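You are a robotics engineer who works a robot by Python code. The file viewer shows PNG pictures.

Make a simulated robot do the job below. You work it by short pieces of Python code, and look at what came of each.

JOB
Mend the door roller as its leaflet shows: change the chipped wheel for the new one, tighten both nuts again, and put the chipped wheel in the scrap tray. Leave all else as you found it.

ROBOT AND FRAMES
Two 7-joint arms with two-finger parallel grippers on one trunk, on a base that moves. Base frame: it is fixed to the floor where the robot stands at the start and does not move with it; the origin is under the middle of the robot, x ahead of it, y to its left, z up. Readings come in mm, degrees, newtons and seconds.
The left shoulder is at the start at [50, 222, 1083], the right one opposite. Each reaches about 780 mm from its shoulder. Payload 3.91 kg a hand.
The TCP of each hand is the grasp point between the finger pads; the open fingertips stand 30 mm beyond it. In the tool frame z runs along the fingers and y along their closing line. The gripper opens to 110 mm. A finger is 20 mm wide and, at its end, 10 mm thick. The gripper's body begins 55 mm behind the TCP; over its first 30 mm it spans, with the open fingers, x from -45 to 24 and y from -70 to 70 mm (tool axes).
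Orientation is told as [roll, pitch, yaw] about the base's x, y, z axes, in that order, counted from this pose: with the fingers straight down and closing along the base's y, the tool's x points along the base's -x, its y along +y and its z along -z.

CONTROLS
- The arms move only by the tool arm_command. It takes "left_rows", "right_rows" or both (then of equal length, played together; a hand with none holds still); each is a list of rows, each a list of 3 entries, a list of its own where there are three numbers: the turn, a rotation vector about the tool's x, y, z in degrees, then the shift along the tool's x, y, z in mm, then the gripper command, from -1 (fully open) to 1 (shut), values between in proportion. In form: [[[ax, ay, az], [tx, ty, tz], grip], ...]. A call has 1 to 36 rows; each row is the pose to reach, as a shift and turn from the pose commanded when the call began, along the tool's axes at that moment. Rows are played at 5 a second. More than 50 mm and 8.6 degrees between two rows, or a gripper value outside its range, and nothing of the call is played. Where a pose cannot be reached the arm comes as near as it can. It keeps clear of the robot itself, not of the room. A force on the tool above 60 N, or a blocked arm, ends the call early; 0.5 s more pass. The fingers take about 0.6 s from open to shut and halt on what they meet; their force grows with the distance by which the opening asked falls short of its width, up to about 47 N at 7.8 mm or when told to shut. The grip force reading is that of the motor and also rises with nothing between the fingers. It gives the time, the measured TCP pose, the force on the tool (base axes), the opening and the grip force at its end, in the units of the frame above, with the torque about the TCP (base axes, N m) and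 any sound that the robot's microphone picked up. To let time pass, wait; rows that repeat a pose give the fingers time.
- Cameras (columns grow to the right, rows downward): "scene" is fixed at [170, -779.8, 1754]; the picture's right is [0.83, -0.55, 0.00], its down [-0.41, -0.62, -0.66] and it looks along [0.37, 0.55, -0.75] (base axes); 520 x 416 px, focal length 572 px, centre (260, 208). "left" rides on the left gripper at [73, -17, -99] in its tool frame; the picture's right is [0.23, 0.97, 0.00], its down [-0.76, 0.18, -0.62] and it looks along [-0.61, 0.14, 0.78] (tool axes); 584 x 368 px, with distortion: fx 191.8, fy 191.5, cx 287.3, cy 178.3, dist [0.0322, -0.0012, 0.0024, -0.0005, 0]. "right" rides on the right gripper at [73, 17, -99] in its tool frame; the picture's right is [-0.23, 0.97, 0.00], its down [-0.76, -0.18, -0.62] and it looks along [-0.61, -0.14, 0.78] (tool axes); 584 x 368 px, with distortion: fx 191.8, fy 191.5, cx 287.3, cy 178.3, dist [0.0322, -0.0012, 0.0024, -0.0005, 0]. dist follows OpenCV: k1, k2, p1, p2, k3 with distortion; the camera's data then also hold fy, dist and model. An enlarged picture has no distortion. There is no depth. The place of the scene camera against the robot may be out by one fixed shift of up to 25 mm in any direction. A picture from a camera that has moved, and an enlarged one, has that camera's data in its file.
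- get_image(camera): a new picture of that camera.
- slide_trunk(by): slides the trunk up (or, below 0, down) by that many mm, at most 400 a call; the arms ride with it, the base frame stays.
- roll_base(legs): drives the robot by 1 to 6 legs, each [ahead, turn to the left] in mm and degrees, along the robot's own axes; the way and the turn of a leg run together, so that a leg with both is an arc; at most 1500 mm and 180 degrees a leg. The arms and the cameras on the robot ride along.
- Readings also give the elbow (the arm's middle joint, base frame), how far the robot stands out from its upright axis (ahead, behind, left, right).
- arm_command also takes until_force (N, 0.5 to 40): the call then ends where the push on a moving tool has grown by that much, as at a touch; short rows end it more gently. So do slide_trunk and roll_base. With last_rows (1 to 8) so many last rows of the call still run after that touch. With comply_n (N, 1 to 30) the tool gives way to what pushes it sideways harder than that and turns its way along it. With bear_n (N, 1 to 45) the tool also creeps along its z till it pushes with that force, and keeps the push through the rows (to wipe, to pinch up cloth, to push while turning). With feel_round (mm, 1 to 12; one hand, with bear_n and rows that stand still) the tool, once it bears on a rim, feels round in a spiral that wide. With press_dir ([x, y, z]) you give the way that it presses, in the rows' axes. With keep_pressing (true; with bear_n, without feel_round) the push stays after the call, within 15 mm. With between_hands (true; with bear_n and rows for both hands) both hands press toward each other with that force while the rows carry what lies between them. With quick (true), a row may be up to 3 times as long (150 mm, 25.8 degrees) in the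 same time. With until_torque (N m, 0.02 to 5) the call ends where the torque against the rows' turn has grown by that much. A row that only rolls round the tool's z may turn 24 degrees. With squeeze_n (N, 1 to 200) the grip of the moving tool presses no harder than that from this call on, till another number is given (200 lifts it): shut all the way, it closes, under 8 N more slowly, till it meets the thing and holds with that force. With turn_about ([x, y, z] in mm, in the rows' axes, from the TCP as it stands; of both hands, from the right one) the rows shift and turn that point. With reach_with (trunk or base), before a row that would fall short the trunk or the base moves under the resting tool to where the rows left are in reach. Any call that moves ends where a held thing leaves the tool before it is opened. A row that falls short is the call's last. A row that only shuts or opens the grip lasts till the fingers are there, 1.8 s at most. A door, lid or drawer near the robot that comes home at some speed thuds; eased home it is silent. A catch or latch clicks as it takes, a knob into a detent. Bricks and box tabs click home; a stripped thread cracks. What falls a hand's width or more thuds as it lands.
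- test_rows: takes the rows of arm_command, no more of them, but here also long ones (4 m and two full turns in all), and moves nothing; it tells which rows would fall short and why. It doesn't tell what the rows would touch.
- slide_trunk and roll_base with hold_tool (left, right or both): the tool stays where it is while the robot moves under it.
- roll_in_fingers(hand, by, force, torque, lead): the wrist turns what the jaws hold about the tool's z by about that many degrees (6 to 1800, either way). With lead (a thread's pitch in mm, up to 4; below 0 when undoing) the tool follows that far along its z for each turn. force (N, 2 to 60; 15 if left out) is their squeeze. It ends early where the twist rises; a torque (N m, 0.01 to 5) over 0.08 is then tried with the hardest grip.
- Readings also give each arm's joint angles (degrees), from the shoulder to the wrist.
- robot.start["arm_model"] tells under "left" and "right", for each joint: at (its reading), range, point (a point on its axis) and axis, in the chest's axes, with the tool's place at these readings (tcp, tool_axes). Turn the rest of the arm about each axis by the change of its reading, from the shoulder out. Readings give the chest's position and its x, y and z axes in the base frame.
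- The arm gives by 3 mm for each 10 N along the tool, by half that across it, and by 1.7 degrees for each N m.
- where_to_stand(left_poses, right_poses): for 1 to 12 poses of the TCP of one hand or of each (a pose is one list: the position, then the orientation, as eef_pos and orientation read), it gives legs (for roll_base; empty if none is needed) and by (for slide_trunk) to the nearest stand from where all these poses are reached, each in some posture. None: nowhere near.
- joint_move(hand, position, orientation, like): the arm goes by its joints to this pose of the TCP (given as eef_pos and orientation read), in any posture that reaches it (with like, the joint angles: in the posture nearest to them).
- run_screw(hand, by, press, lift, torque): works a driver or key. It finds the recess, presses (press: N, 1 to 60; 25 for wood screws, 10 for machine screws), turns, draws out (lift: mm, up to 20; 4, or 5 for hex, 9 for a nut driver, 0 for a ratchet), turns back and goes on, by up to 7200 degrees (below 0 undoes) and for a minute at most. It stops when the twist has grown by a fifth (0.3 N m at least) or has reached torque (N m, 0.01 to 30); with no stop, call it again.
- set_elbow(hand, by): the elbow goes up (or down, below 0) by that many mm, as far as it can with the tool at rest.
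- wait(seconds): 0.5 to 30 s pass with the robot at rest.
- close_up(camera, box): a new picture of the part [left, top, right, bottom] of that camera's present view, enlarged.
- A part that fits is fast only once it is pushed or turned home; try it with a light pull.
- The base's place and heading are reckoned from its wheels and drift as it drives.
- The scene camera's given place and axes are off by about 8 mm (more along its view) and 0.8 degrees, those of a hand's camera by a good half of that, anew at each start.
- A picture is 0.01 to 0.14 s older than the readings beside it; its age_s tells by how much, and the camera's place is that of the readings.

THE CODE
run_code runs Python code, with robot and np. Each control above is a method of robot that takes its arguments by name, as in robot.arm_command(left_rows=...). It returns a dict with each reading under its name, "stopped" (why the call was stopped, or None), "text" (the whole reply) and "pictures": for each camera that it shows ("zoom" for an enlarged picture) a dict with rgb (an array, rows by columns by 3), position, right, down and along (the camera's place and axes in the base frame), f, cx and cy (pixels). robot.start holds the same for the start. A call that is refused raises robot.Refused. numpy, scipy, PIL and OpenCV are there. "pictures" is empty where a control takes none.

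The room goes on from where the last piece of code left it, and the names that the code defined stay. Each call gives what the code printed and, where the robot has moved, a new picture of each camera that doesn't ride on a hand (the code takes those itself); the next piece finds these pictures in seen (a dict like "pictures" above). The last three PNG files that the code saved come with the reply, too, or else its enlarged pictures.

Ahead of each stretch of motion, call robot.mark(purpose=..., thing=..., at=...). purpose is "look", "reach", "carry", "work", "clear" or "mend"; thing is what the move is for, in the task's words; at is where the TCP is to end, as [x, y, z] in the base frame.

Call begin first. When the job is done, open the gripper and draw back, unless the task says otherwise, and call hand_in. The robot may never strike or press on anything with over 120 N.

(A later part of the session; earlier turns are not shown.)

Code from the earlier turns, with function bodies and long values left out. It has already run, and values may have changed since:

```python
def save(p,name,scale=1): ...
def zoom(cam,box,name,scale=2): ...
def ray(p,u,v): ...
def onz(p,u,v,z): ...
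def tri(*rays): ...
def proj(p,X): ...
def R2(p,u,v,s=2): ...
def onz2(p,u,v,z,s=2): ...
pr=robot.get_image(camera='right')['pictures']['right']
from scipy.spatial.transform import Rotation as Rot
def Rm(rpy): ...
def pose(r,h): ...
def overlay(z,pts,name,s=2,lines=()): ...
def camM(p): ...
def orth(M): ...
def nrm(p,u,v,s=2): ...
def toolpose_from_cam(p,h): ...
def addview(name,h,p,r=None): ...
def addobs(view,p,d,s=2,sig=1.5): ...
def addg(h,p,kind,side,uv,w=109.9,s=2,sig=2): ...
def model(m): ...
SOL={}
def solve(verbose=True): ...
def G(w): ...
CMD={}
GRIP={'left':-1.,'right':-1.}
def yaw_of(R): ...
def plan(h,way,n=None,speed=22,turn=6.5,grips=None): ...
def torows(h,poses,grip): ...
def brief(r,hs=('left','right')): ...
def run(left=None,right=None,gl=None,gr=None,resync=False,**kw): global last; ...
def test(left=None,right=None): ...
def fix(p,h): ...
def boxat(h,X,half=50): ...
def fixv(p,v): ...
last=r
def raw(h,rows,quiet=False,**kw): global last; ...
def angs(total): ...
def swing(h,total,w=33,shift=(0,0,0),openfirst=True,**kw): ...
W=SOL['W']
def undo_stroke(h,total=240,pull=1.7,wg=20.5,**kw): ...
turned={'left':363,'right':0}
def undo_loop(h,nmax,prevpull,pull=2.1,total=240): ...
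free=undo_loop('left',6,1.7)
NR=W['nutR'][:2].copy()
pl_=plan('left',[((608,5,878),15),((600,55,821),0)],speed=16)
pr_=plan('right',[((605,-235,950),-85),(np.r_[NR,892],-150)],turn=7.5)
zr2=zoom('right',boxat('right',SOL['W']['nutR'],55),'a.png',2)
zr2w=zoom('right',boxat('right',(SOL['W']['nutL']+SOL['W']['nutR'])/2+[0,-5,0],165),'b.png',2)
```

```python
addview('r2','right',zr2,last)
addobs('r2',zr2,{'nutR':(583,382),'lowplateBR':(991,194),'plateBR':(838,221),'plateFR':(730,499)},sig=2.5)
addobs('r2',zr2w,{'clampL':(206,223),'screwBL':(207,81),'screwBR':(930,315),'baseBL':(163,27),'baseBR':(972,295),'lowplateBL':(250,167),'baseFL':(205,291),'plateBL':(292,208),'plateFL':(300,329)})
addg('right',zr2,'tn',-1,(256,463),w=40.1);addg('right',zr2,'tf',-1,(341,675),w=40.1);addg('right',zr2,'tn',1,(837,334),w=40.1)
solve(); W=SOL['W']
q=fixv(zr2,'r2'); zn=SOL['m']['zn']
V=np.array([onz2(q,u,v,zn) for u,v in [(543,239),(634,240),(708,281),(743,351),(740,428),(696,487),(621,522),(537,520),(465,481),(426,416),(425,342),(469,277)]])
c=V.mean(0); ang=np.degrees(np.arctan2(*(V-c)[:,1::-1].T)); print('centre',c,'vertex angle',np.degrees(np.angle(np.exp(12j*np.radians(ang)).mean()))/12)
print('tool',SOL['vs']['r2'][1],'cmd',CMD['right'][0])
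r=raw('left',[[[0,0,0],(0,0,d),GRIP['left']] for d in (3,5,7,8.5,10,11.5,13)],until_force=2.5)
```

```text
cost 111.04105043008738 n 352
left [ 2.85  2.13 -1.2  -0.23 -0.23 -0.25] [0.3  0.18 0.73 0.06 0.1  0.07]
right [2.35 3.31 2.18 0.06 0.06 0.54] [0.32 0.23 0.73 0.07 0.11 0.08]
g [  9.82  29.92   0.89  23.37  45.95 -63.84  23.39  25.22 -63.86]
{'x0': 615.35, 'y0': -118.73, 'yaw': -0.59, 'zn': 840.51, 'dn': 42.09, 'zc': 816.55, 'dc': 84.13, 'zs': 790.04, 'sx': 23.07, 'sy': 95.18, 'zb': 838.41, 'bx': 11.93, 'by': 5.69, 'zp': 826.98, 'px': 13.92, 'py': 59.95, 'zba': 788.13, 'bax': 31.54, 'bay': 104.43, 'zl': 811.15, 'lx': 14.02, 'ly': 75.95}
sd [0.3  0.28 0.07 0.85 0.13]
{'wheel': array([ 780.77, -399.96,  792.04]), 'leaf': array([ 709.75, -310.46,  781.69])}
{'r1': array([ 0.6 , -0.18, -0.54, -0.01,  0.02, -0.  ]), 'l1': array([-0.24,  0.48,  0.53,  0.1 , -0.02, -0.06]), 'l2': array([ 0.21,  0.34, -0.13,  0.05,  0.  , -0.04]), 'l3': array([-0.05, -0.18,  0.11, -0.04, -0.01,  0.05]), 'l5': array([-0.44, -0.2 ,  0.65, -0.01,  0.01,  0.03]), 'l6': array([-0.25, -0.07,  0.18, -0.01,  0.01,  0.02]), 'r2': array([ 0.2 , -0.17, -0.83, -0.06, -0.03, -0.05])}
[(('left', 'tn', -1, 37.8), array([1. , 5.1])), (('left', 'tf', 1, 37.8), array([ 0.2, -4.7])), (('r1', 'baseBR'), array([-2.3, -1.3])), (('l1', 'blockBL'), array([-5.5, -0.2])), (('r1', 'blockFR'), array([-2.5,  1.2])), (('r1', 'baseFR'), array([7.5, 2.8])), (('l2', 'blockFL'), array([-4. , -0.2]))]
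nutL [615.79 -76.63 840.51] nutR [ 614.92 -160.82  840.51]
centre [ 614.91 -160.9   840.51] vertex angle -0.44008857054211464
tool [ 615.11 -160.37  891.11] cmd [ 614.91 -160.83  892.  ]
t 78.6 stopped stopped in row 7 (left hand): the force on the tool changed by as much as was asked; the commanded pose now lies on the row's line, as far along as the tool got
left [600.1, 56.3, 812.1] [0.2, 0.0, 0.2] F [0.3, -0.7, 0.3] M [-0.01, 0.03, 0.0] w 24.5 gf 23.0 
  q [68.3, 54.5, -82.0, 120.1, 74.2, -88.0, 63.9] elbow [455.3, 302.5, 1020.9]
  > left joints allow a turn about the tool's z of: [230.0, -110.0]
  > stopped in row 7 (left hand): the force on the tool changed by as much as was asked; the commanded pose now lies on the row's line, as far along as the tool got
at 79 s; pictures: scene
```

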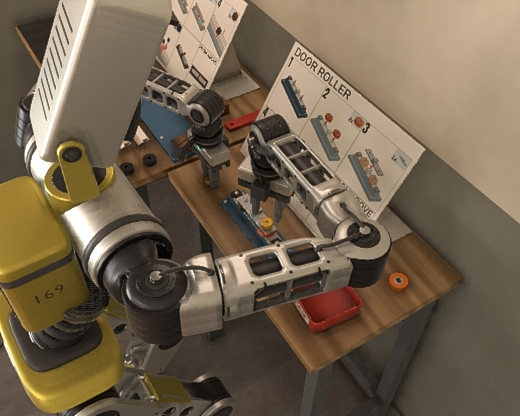

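```python
zl8=zoom('left',[245,120,355,190],'c.png',2)
NUTL_BENCH=(CMD['left'][0].copy(),yaw_of(CMD['left'][1]))
NR=W['nutR'][:2].copy(); NL=W['nutL'][:2].copy()
CMD['right']=(SOL['vs']['r2'][1].copy(),CMD['right'][1])
robot.mark(purpose='reach',thing='right nut',at=[float(NR[0]),float(NR[1]),860])
p=CMD['left'][0]
pl_=[CMD['left']]*2+plan('left',[((p[0],p[1],885),0)],n=7)
pr_=plan('right',[(np.r_[NR,860.0],-195.4)],n=9)
r=run(left=pl_,right=pr_,gl=G(38),gr=G(35))
zr3=zoom('right',boxat('right',SOL['W']['nutR'],55),'a.png',2)
zr3w=zoom('right',boxat('right',(SOL['W']['nutL']+SOL['W']['nutR'])/2+[0,-5,0],185),'b.png',2)
```

```text
t 80.7 stopped None
left [599.7, 56.6, 885.7] [-0.2, -0.1, -0.1] F [-0.6, 0.8, -0.6] M [0.03, -0.03, 0.01] w 38.4 gf 0.1 
  q [75.5, 55.3, -75.5, 122.6, 84.5, -96.3, 64.5] elbow [457.9, 307.7, 1043.6]
right [614.4, -159.9, 860.2] [-0.3, 0.0, 164.6] F [0.3, -0.5, -0.2] M [-0.03, 0.0, -0.01] w 35.2 gf 0.1 
  q [83.9, 19.4, -90.2, 105.5, -96.2, 89.1, 102.8] elbow [583.6, -445.7, 1056.4]
  > left joints allow a turn about the tool's z of: [230.0, -110.0]
  > right joints allow a turn about the tool's z of: [70.0, -270.0]
at 81 s; pictures: scene, c.png, a.png, b.png
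```

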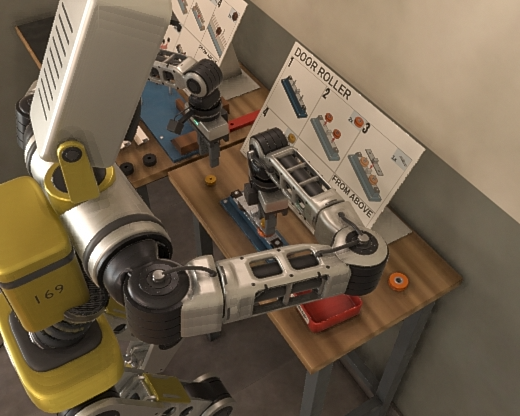

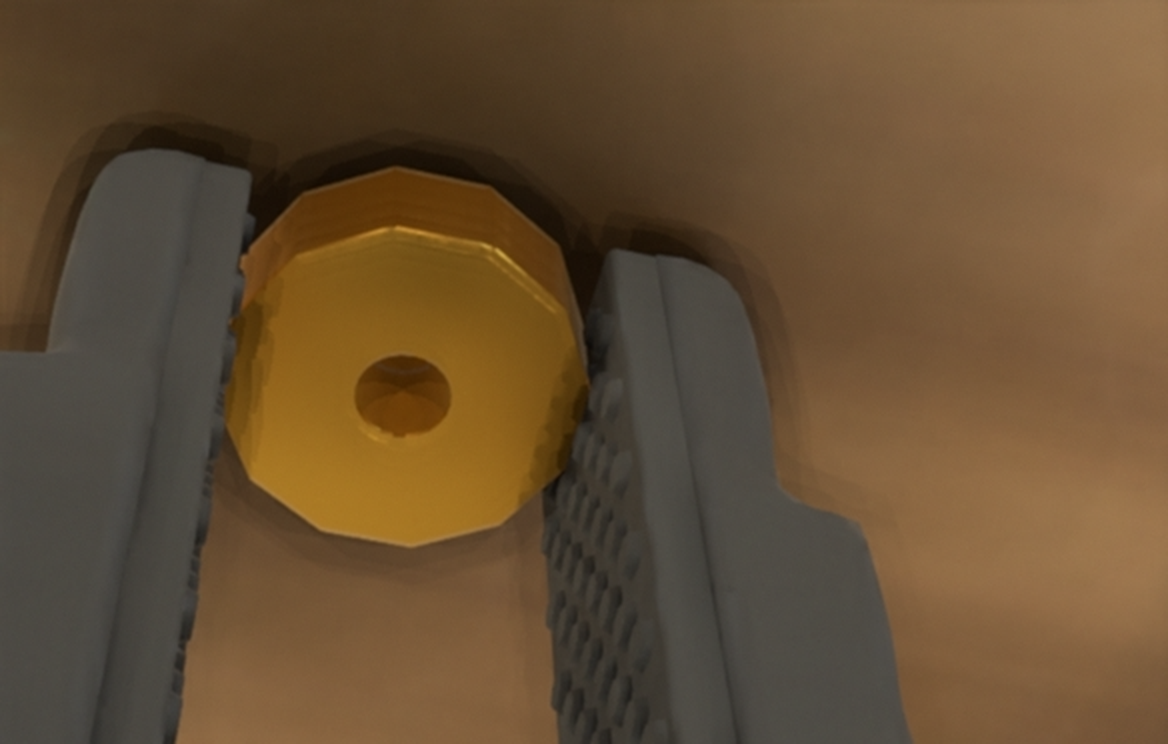

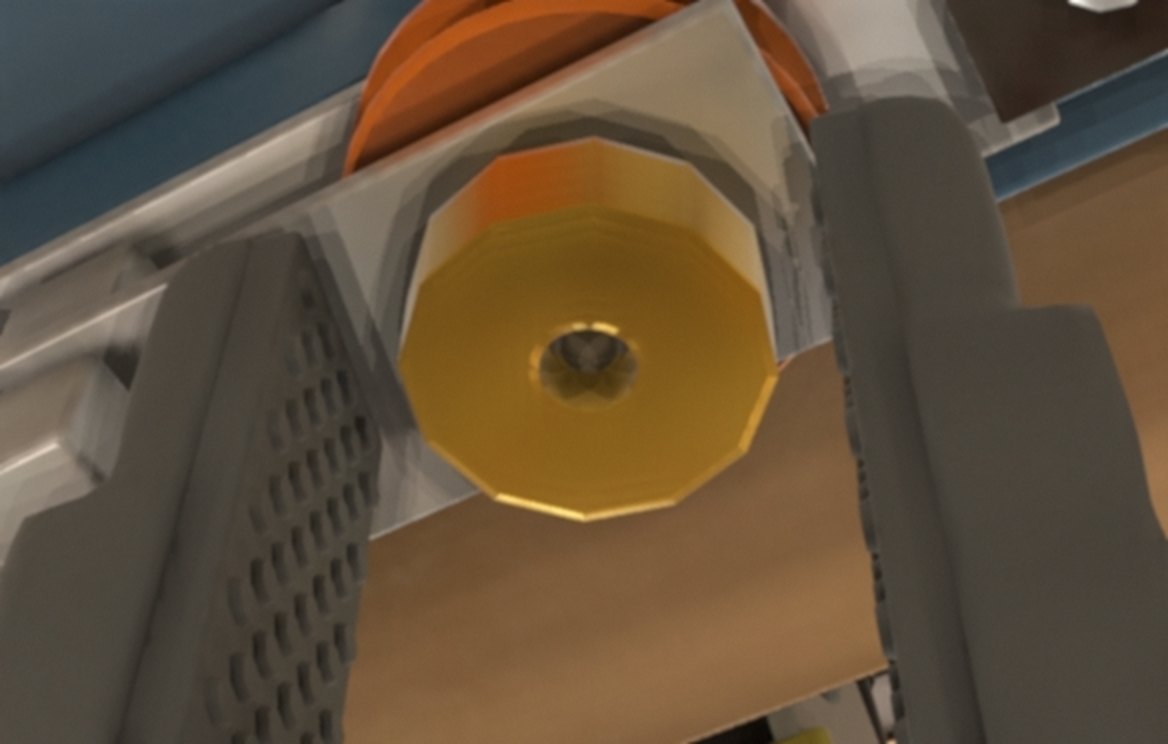

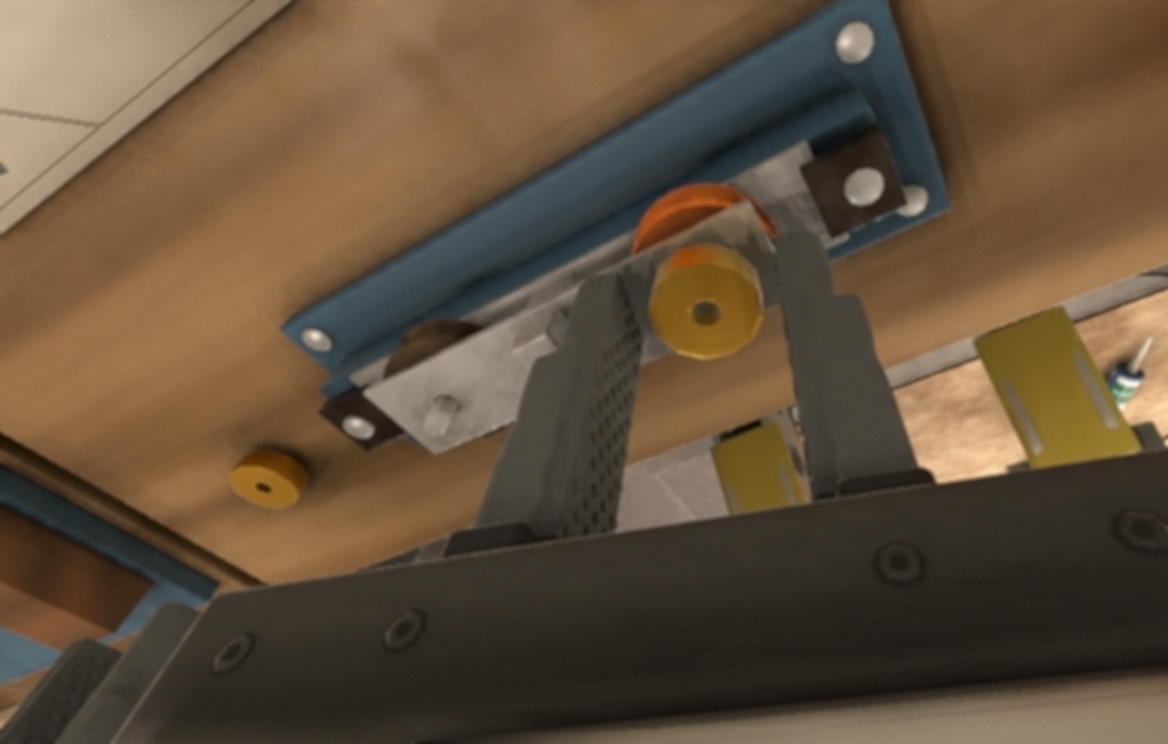

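```python
addview('r3','right',zr3,last)
addobs('r3',zr3,{'nutR':(588,367),'lowplateFR':(1060,123)},sig=2.5)
addobs('r3',zr3w,{'clampL':(358,427),'clampR':(864,186),'screwBL':(316,339),'screwBR':(854,42),'baseBL':(280,328),'baseFR':(948,208),'lowplateBR':(808,140),'plateBL':(363,393),'plateFL':(435,454),'plateBR':(747,199)})
addg('right',zr3,'tn',-1,(300,232),w=35.2);addg('right',zr3,'tf',-1,(381,445),w=35.2);addg('right',zr3,'tn',1,(810,120),w=35.2)
solve(); W=SOL['W']
h,t,R=SOL['vs']['r3']; e=R.T@(W['nutR']-t); print('tool',t,'nut in tool',e)
if np.hypot(e[0],e[1])<1.5:
    robot.mark(purpose='work',thing='right nut',at=[float(NR[0]),float(NR[1]),860])
    CMD['right']=(t.copy(),CMD['right'][1])
    r=raw('right',[[[0,0,0],(e[0],e[1],0),G(17)]]*2)
    r=raw('right',[[[0,0,-a],(0,0,0),G(17)] for a in (0.5,1.0,1.6,2.4,4,8,16,30)],until_torque=0.12)
```

```text
cost 119.06040119495496 n 388
left [ 2.73  2.15 -1.08 -0.22 -0.22 -0.25] [0.29 0.18 0.72 0.06 0.1  0.07]
right [2.26 3.24 2.25 0.05 0.05 0.53] [0.3  0.2  0.72 0.07 0.11 0.07]
g [  9.76  29.91   0.84  23.38  45.85 -63.82  23.39  25.16 -63.84]
{'x0': 615.44, 'y0': -118.72, 'yaw': -0.59, 'zn': 840.45, 'dn': 42.09, 'zc': 816.47, 'dc': 84.12, 'zs': 790.01, 'sx': 23.08, 'sy': 95.14, 'zb': 838.34, 'bx': 11.93, 'by': 5.69, 'zp': 826.9, 'px': 13.93, 'py': 59.94, 'zba': 788.07, 'bax': 31.54, 'bay': 104.39, 'zl': 811.13, 'lx': 14.06, 'ly': 75.94}
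sd [0.27 0.26 0.07 0.82 0.12]
{'wheel': array([ 780.85, -399.87,  791.97]), 'leaf': array([ 709.83, -310.4 ,  781.63])}
{'r1': array([ 0.62, -0.12, -0.61, -0.02,  0.02, -0.01]), 'l1': array([-0.26,  0.48,  0.53,  0.11, -0.02, -0.06]), 'l2': array([ 0.19,  0.33, -0.09,  0.06,  0.  , -0.04]), 'l3': array([-0.06, -0.16,  0.14, -0.04, -0.01,  0.05]), 'l5': array([-0.46, -0.19,  0.69, -0.01,  0.01,  0.03]), 'l6': array([-0.08, -0.08,  0.21, -0.01,  0.  ,  0.02]), 'r2': array([ 0.38, -0.13, -0.83, -0.06, -0.04, -0.05]), 'r3': array([-0.29, -0.11, -0.06, -0.02,  0.  ,  0.  ])}
[(('left', 'tn', -1, 37.8), array([1.3, 5.3])), (('left', 'tf', 1, 37.8), array([ 0.1, -5.1])), (('r1', 'baseBR'), array([-2.2, -1.3])), (('l1', 'blockBL'), array([-5.5, -0.2])), (('r1', 'blockFR'), array([-2.5,  1.2])), (('r1', 'baseFR'), array([7.6, 2.7])), (('l2', 'blockFL'), array([-4. , -0.2]))]
nutL [615.87 -76.63 840.45] nutR [ 615.   -160.81  840.45]
tool [ 614.65 -160.31  860.04] nut in tool [ 0.47  0.5  19.59]
t 81.5 stopped None
right [614.2, -160.4, 860.3] [-0.2, 0.0, 164.8] F [-2.4, 1.4, 0.1] M [-0.04, -0.03, -0.05] w 24.3 gf 46.1 
  q [83.9, 19.5, -90.2, 105.5, -96.1, 89.1, 102.7] elbow [583.6, -445.7, 1056.4]
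  > right joints allow a turn about the tool's z of: [70.0, -270.0]
t 82.4 stopped stopped in row 3 (right hand): the torque grew by the amount asked; the commanded pose is now the measured one
right [614.2, -160.3, 860.3] [-0.2, 0.0, 164.9] F [-0.8, 0.1, 0.2] M [0.0, 0.0, 0.0] w 24.3 gf 46.1 
  q [83.9, 19.4, -90.2, 105.5, -96.1, 89.2, 102.6] elbow [583.6, -445.7, 1056.4]
  > right joints allow a turn about the tool's z of: [70.0, -270.0]
  > stopped in row 3 (right hand): the torque grew by the amount asked; the commanded pose is now the measured one
at 82 s; pictures: scene
```

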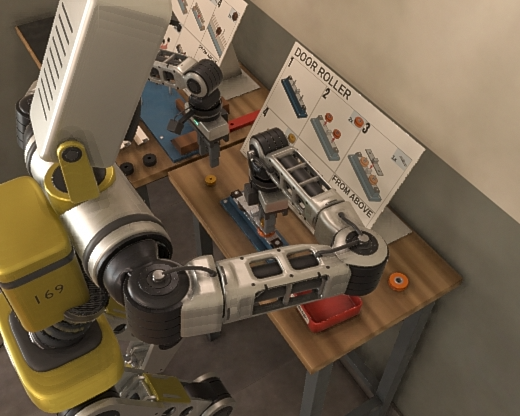

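```python
rows=[[[0,0,-a],(0,0,0),G(17)] for a in (0.6,1.2,2,3.5,8)]+[[[0,0,-8-a],(0,0,0),G(17)] for a in angs(231.7)]
r=raw('right',rows,until_torque=0.4)
```

```text
t 86.0 stopped None
right [615.3, -160.9, 861.2] [0.3, -0.2, 44.6] F [2.8, 2.7, 2.4] M [-0.04, 0.01, -0.02] w 24.3 gf 46.2 
  q [88.3, 19.4, -94.9, 105.4, -92.9, 84.9, -137.0] elbow [584.1, -449.3, 1076.2]
  > right joints allow a turn about the tool's z of: [310.0, -30.0]
at 86 s; pictures: scene
```

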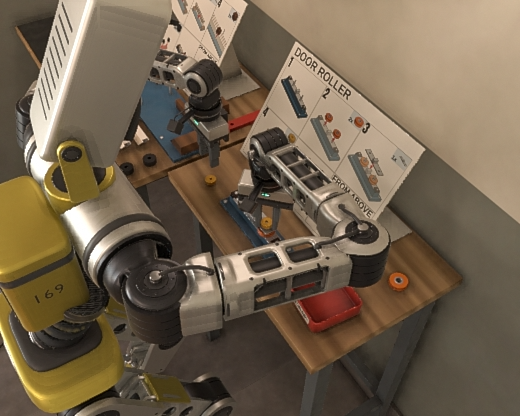

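```python
turned['right']=240
free=undo_loop('right',7,0.0); print(free)
zr4=zoom('right',[220,120,330,190],'a.png',2)
```

```text
480 92.7 [616.1, -160.1, 861.7] [0.4, 0.1, 44.7] F [-0.7, -0.2, -5.2] M [0.0, -0.01, -0.02] 24.7 1078.1 None []
720 98.8 [615.3, -159.6, 863.2] [0.3, 0.0, 44.9] F [0.0, 0.2, -2.6] M [0.0, -0.03, -0.04] 24.2 1077.7 None []
960 104.8 [616.3, -160.1, 863.4] [0.2, -0.1, 44.7] F [1.2, 3.1, -4.2] M [-0.01, 0.02, -0.08] 24.1 1078.4 None []
1200 110.7 [615.0, -161.2, 864.1] [0.3, 0.1, 44.8] F [-0.4, 0.0, -3.1] M [-0.06, -0.01, 0.0] 24.4 1075.3 None []
1440 116.8 [615.3, -160.5, 865.3] [0.5, -0.5, 44.7] F [1.0, 1.3, -0.7] M [0.02, -0.03, -0.03] 24.2 1073.7 None []
True
at 117 s; pictures: scene, a.png
```

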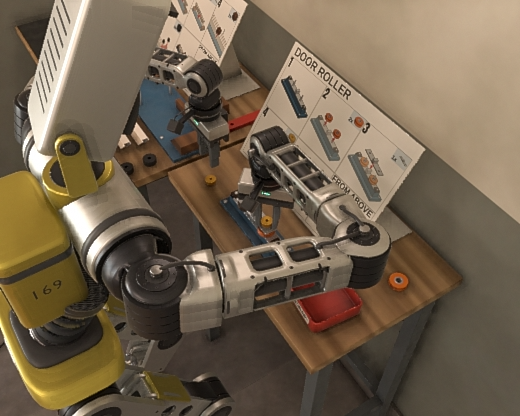

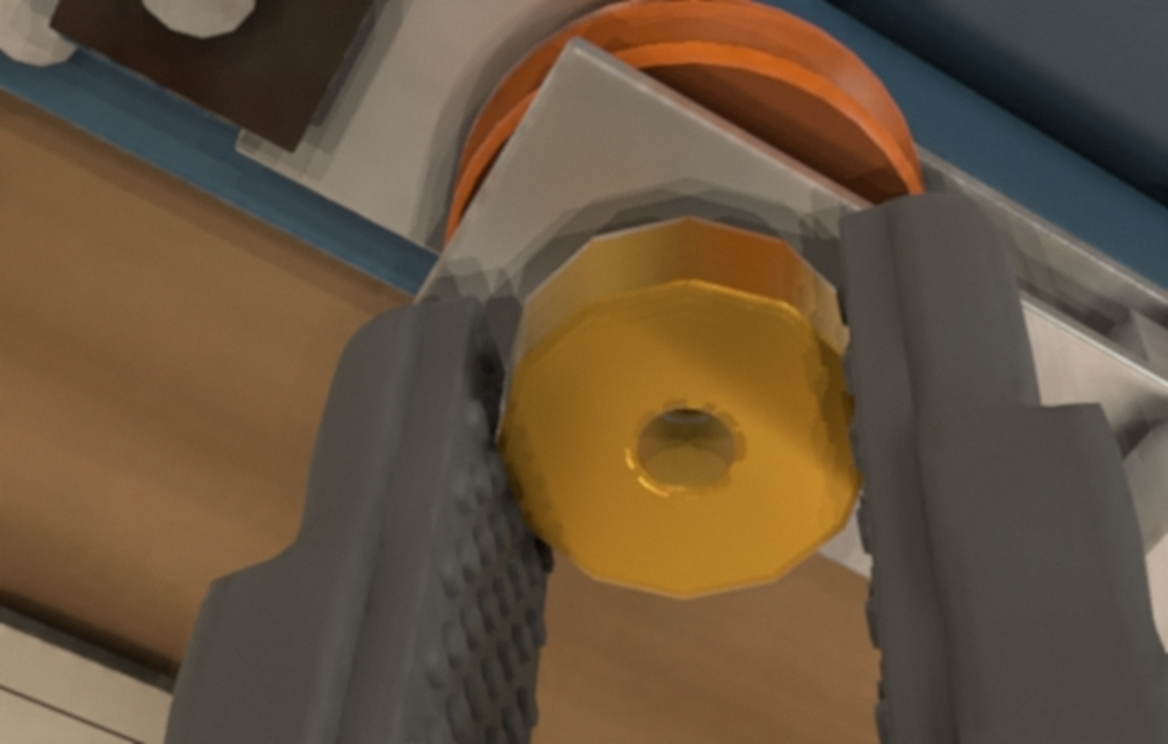

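```python
robot.mark(purpose='carry',thing='right nut',at=[615,-263,812])
r=raw('right',[[[0,0,0],(0,0,-d),GRIP['right']] for d in (3,8,13,18)],until_force=8)
q=fixv(pr,'r1')
for zt in (810,815,820): print(zt,[onz2(q,u,v,zt) for u,v in [(487,183),(657,152),(654,308),(520,320)]])
print('bench corner',onz2(q,391,110,780),'edge',onz2(q,800,1,780),onz2(q,532,445,780))
z=robot.get_image(camera='right')['pictures']['right']; save(z,'a.png',2)
print(CMD['right'][0],yaw_of(CMD['right'][1]))
```

```text
t 118.1 stopped None
right [616.2, -161.1, 883.2] [0.3, -0.3, 44.4] F [0.7, 0.7, 0.0] M [0.03, -0.01, 0.02] w 24.2 gf 23.1 
  q [87.5, 19.7, -91.8, 105.8, -92.9, 87.6, -136.8] elbow [586.7, -450.3, 1086.0]
  > right joints allow a turn about the tool's z of: [310.0, -30.0]
810 [array([ 569.52, -402.91,  810.  ]), array([ 574.76, -293.66,  810.  ]), array([ 687.08, -304.89,  810.  ]), array([ 675.37, -413.84,  810.  ])]
815 [array([ 568.5 , -401.59,  815.  ]), array([ 573.65, -294.39,  815.  ]), array([ 683.86, -305.4 ,  815.  ]), array([ 672.37, -412.31,  815.  ])]
820 [array([ 567.49, -400.26,  820.  ]), array([ 572.54, -295.11,  820.  ]), array([ 680.65, -305.92,  820.  ]), array([ 669.37, -410.78,  820.  ])]
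bench corner [ 521.51 -455.57  780.  ] edge [ 523.98 -206.34  780.  ] [ 868.32 -462.35  780.  ]
[ 614.18 -160.38  883.73] 44.59984794396887
at 118 s; pictures: scene, a.png
```

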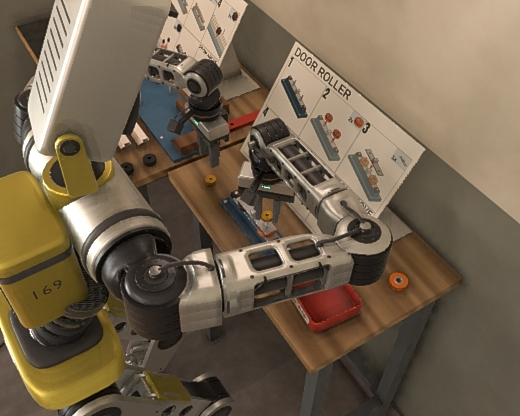

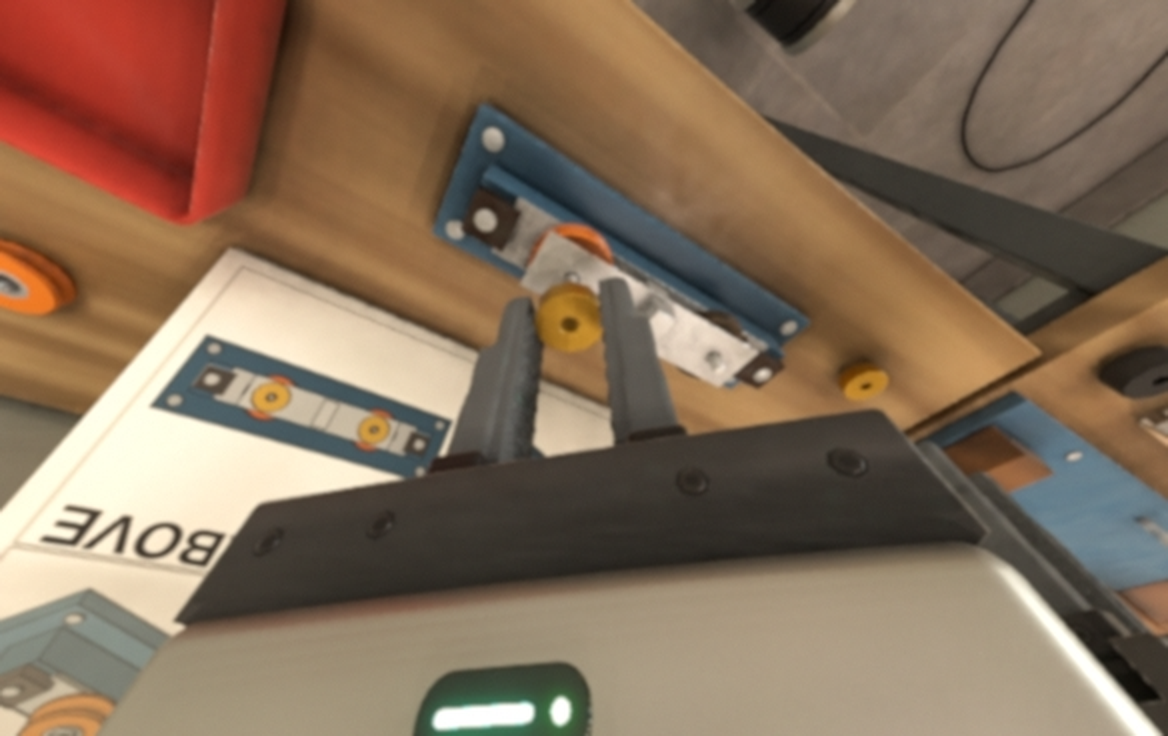

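```python
CMD['right']=(np.array([615.3,-160.8,883.5]),Rm([0.3,-0.25,44.5]))
pr_=plan('right',[((625,-235,878),44.6),((630,-256,850),44.6),((630,-257,819),44.6)],speed=18)
r=run(right=pr_)
r=raw('right',[[[0,0,0],(0,0,d),GRIP['right']] for d in (2.5,4.5,6,7.5,9,10.5,12)],until_force=2.5)
zr5=zoom('right',[220,120,330,190],'a.png',2)
```

```text
t 120.5 stopped None
right [630.1, -257.4, 818.7] [-0.2, -0.1, 44.4] F [-0.1, 0.7, -0.3] M [-0.02, 0.03, 0.01] w 24.2 gf 23.3 
  q [81.3, 36.3, -97.0, 110.7, -101.2, 81.4, -147.3] elbow [546.7, -528.4, 1055.6]
  > right joints allow a turn about the tool's z of: [330.0, -20.0]
t 122.4 stopped stopped in row 7 (right hand): the force on the tool changed by as much as was asked; the commanded pose now lies on the row's line, as far along as the tool got
right [628.9, -257.3, 811.2] [-0.2, -0.1, 44.4] F [-0.9, -0.3, 1.1] M [0.05, -0.02, -0.01] w 24.2 gf 23.0 
  q [80.5, 36.2, -97.5, 110.5, -102.1, 80.7, -147.2] elbow [549.2, -531.3, 1054.4]
  > right joints allow a turn about the tool's z of: [330.0, -20.0]
  > stopped in row 7 (right hand): the force on the tool changed by as much as was asked; the commanded pose now lies on the row's line, as far along as the tool got
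at 122 s; pictures: scene, a.png
```

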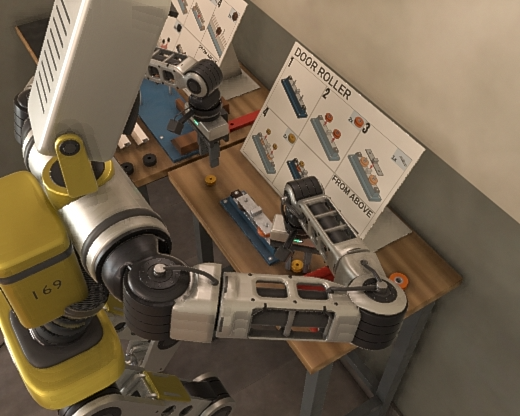

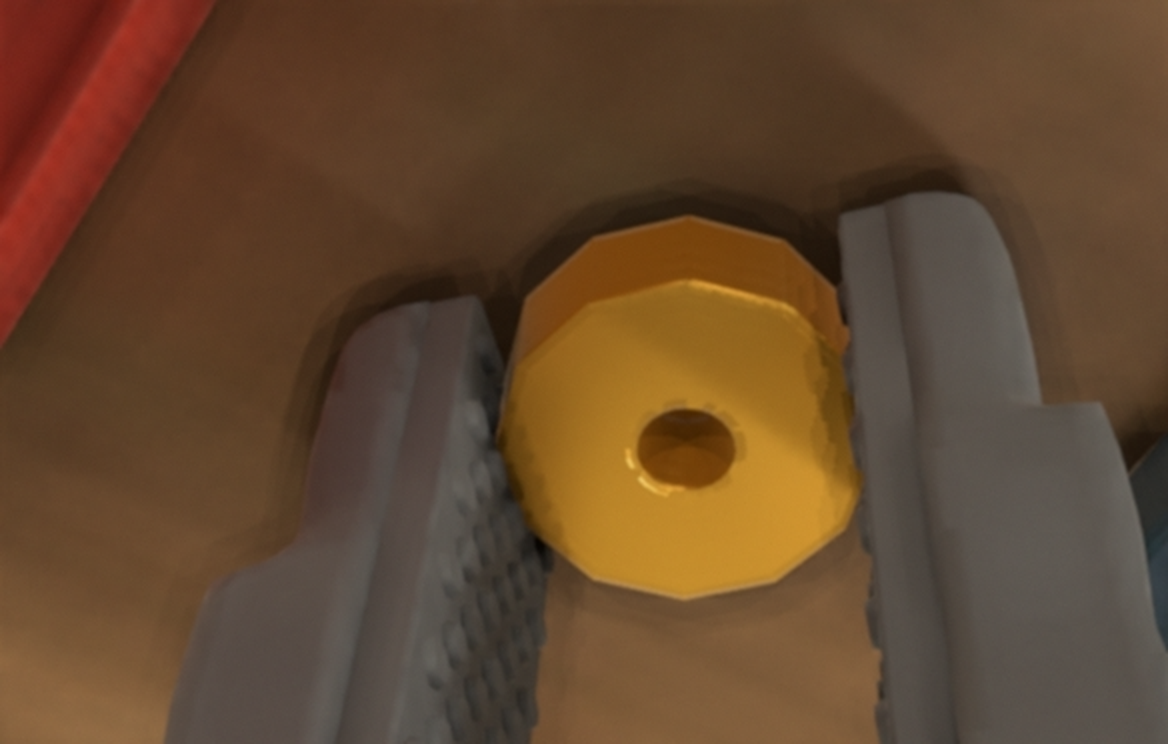

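```python
NUTR_BENCH=(np.array([629.6,-257.3,811.3]),44.4); CMD['right']=(NUTR_BENCH[0].copy(),CMD['right'][1])
m=SOL['m']; C=np.array([m['x0'],m['y0']]); YAW=m['yaw']
robot.mark(purpose='reach',thing='top plate',at=[float(C[0]),float(C[1]),859])
pr_=[CMD['right']]*2+plan('right',[((630,-258,862),44.4),((625,-315,897),44.4)],speed=20)
CMD['left']=(np.array([599.9,56.3,885.3]),Rm([-0.1,-0.05,-0.05]))
pl_=[CMD['left']]*2+plan('left',[((613,-90,888),YAW),(np.r_[C,878],YAW),(np.r_[C,859.5],YAW)],speed=18)
print(len(pl_),len(pr_))
r=run(left=pl_,right=pr_,gl=list(np.linspace(G(38),G(26),len(pl_))),gr=G(34))
zl9=zoom('left',[235,110,345,180],'a.png',2)
zl9w=zoom('left',[120,50,450,258],'b.png',2)
```

```text
16 11
t 126.1 stopped None
left [615.2, -118.9, 858.8] [0.0, 0.0, -0.5] F [0.2, -0.1, -0.4] M [0.02, 0.03, 0.03] w 25.7 gf 0.1 
  q [74.2, 20.7, -82.3, 106.0, 76.3, -96.0, 81.6] elbow [560.2, 162.2, 1025.0]
right [625.3, -314.9, 896.3] [0.2, 0.0, 44.5] F [-0.8, 0.3, -0.6] M [-0.01, -0.02, 0.01] w 34.6 gf 0.0 
  q [88.4, 48.7, -90.7, 117.8, -91.6, 88.8, -154.0] elbow [510.7, -578.4, 1094.6]
  > left joints allow a turn about the tool's z of: [250.0, -90.0]
  > right joints allow a turn about the tool's z of: [320.0, -10.0]
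at 126 s; pictures: scene, a.png, b.png
```

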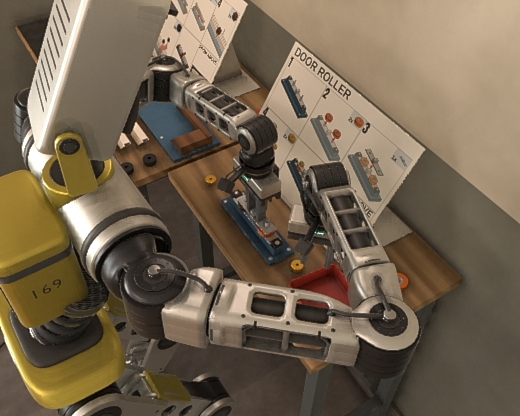

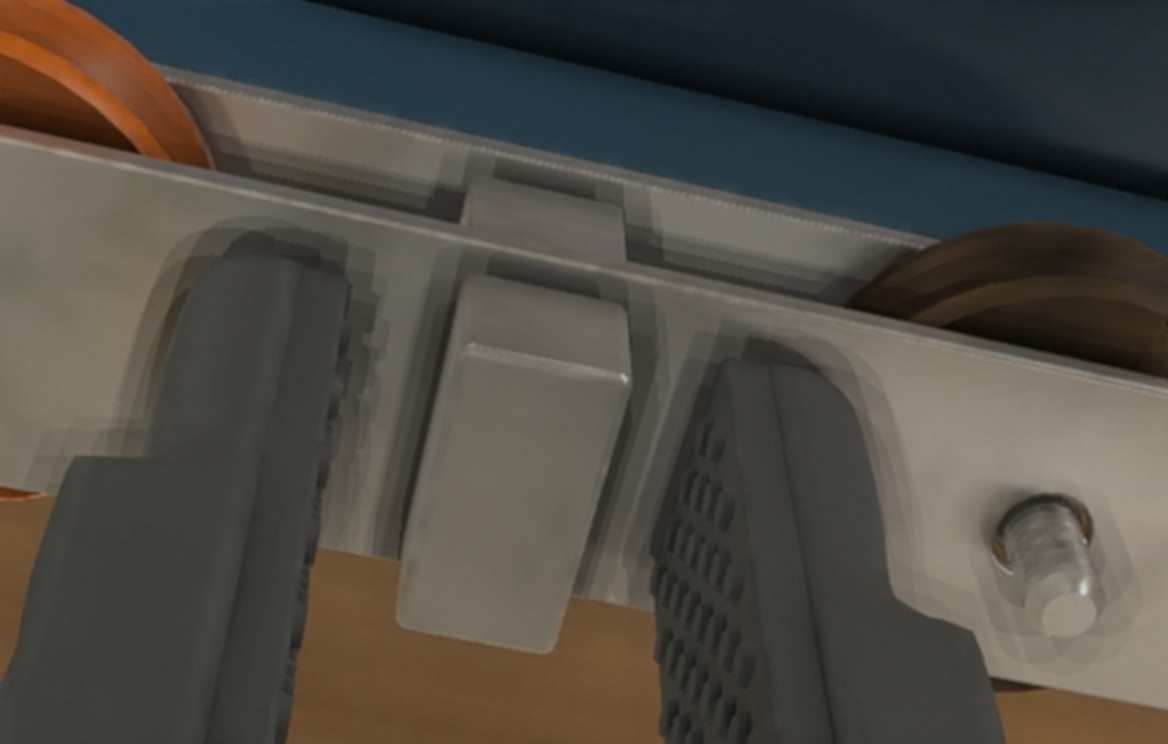

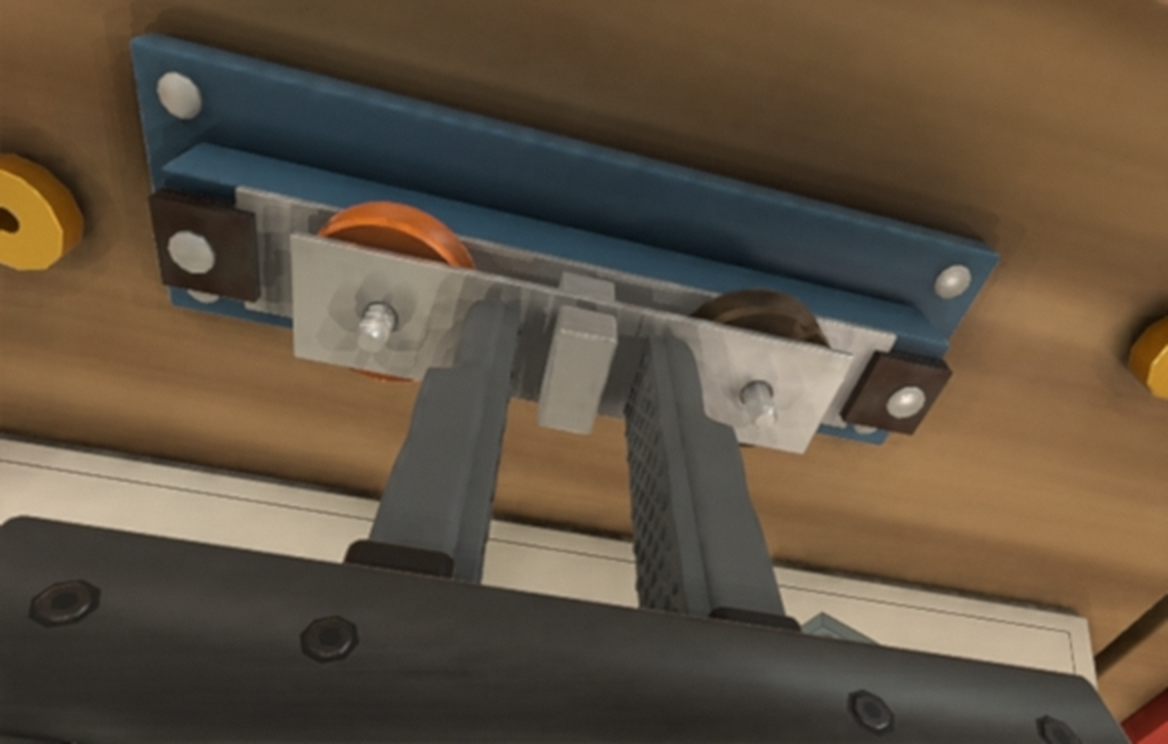

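```python
addview('l9','left',zl9,last)
addobs('l9',zl9w,{'clampR':(191,252),'clampL':(906,402),'screwFR':(179,96),'screwFL':(952,282),'baseFL':(999,257),'baseFR':(131,41),'baseBL':(883,444),'baseBR':(171,305),'lowplateFR':(236,187),'lowplateFL':(896,335),'lowplateBR':(247,310)})
solve(False); W=SOL['W']
h,t,R=SOL['vs']['l9']; print('tool',t,yaw_of(R),'cmd',CMD['left'][0])
q=fixv(zl9w,'l9'); q2=fixv(zl9,'l9'); m=SOL['m']
pc=np.array([onz2(q,u,v,m['zp']) for u,v in [(291,234),(853,354),(804,452),(294,357)]]); print(pc,pc.mean(0))
bc=np.array([onz2(q2,u,v,m['zb']) for u,v in [(462,344),(632,378),(554,657),(393,625)]]); print(bc,bc.mean(0))
print('stud tip',tri(R2(q2,1068,616),(W['nutL'],np.array([0,0,1.]))),'hole',onz2(q2,992,540,m['zp']),onz2(q2,1093,526,m['zp']))
e=R.T@(pc.mean(0)-t); print('plate centre in tool',e)
CMD['left']=(t.copy(),CMD['left'][1])
r=raw('left',[[[0,0,0],(e[0],e[1],0),1.0]]*3)
zp0=zoom('left',[120,50,450,258],'a.png',2)
zp0L=zoom('left',[300,130,400,193],'b.png',2)
zp0R=zoom('left',[185,105,285,168],'c.png',2)
```

```text
tool [ 615.22 -118.77  859.16] -0.636267528126041 cmd [ 615.44 -118.72  859.5 ]
[[ 600.9  -178.24  826.92]
 [ 601.66  -59.45  826.92]
 [ 629.52  -58.77  826.92]
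 [ 629.1  -178.82  826.92]] [ 615.3  -118.82  826.92]
[[ 603.76 -124.15  838.36]
 [ 603.77 -112.56  838.36]
 [ 627.64 -112.52  838.36]
 [ 627.35 -124.65  838.36]] [ 615.63 -118.47  838.36]
stud tip (array([615.94, -76.63, 838.19]), [0.014834453947533096, 0.01483445394741556]) hole [617.54 -79.89 826.92] [614.61 -72.71 826.92]
plate centre in tool [-0.08 -0.11 32.24]
t 127.1 stopped None
left [615.1, -118.9, 858.8] [0.0, 0.0, -0.5] F [0.4, 0.6, 0.8] M [0.02, 0.01, 0.0] w 10.6 gf 46.9 
  q [74.2, 20.7, -82.3, 106.0, 76.3, -96.0, 81.6] elbow [560.2, 162.2, 1025.0]
  > left_mean force: [0.21, 0.4, -0.2]
  > right_mean force: [0.0, 0.17, -0.09]
  > left joints allow a turn about the tool's z of: [250.0, -90.0]
at 127 s; pictures: scene, a.png, b.png, c.png
```

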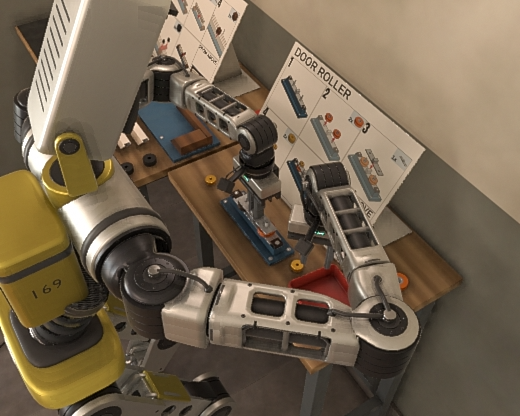

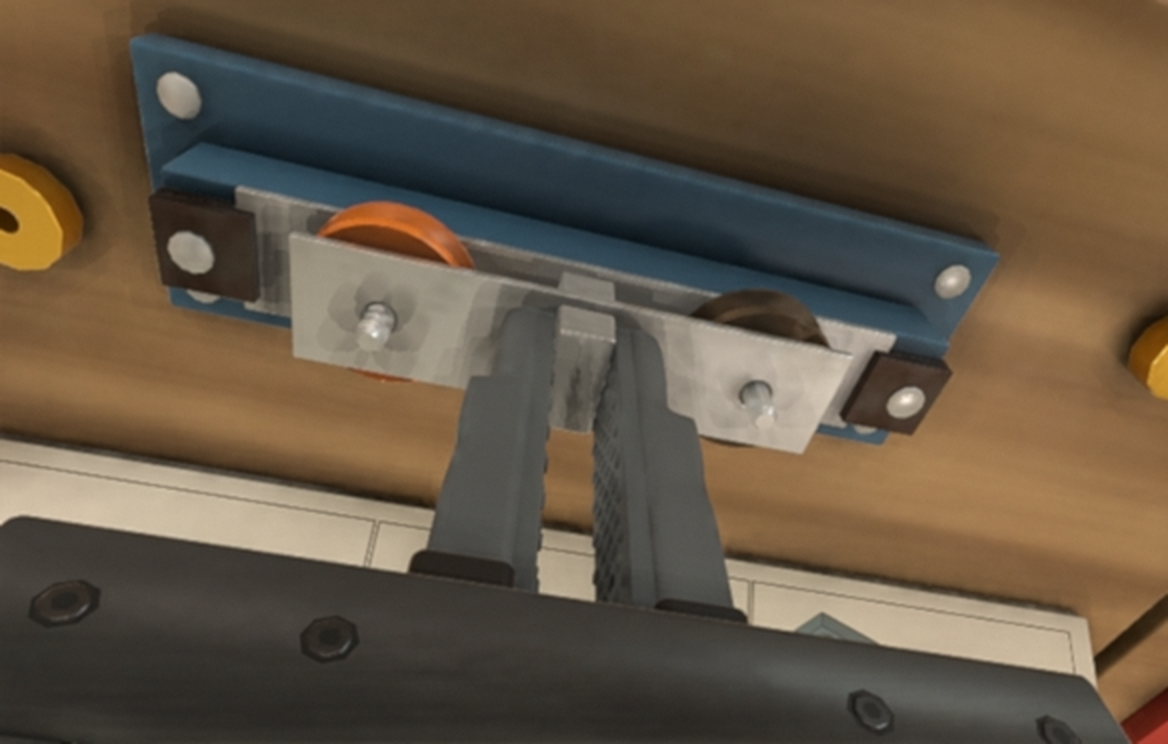

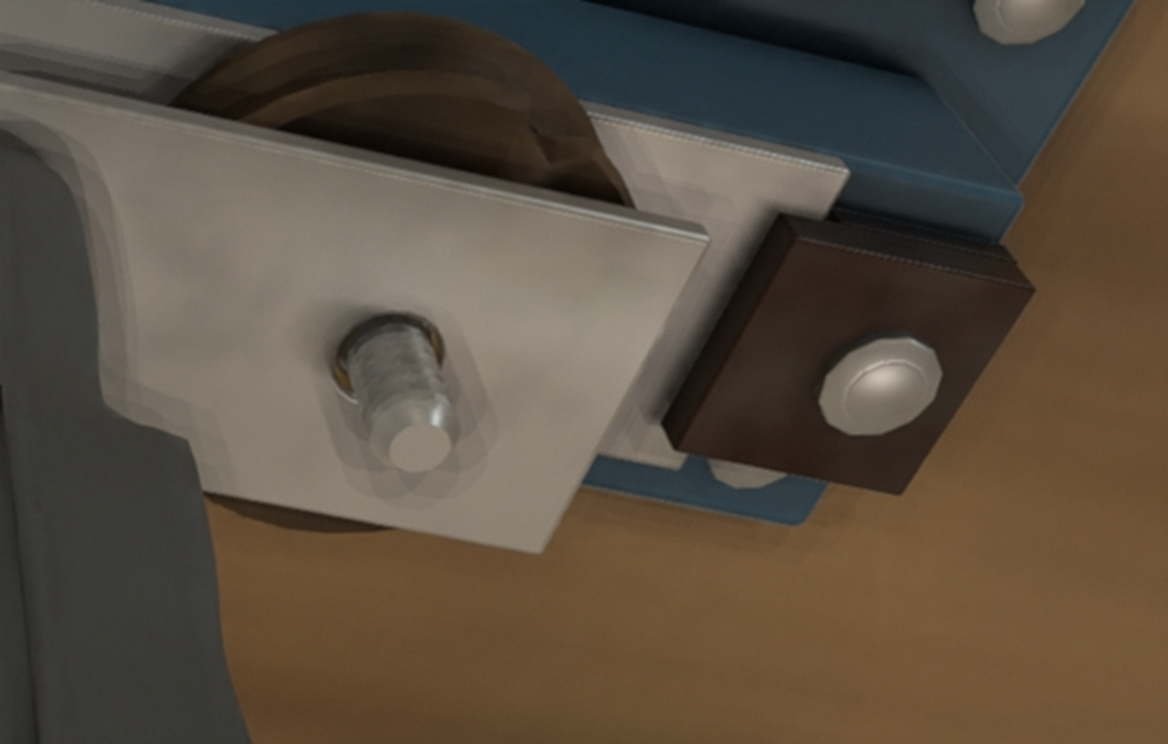

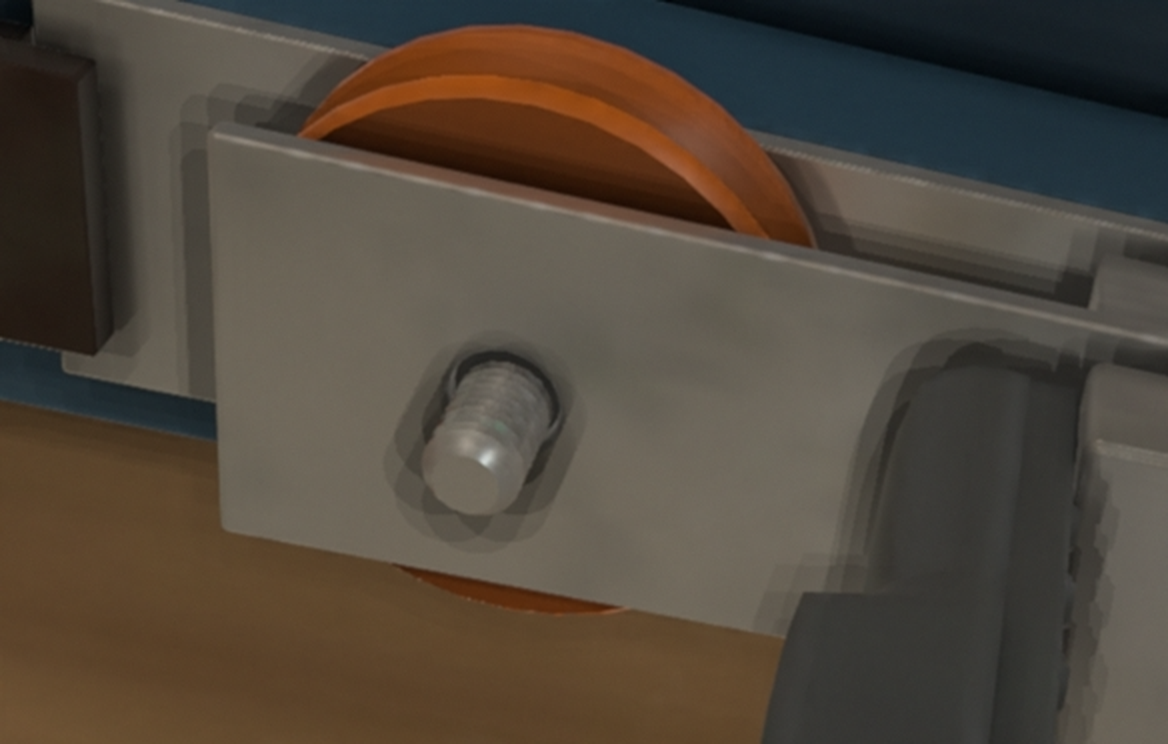

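```python
PLATE_SEAT=(CMD['left'][0].copy(),CMD['left'][1].copy())
robot.mark(purpose='carry',thing='top plate',at=[605,90,895])
r=raw('left',[[[0,0,0],(0,0,-d),1.0] for d in (3,8,13,17,19)],until_force=8)
PLATE_UP=(CMD['left'][0].copy(),CMD['left'][1].copy()); r_up=r
zp1=zoom('left',[120,50,450,258],'a.png',2)
zp1L=zoom('left',[300,110,400,173],'b.png',2)
zp1R=zoom('left',[185,85,285,148],'c.png',2)
```

```text
t 128.5 stopped None
left [614.8, -117.9, 878.0] [0.0, 0.0, -0.5] F [0.3, 0.1, 0.0] M [-0.02, 0.02, 0.02] w 10.6 gf 46.7 
  q [75.9, 20.6, -80.5, 106.5, 78.5, -97.9, 82.0] elbow [559.7, 161.9, 1033.3]
  > left joints allow a turn about the tool's z of: [250.0, -90.0]
at 128 s; pictures: scene, a.png, b.png, c.png
```

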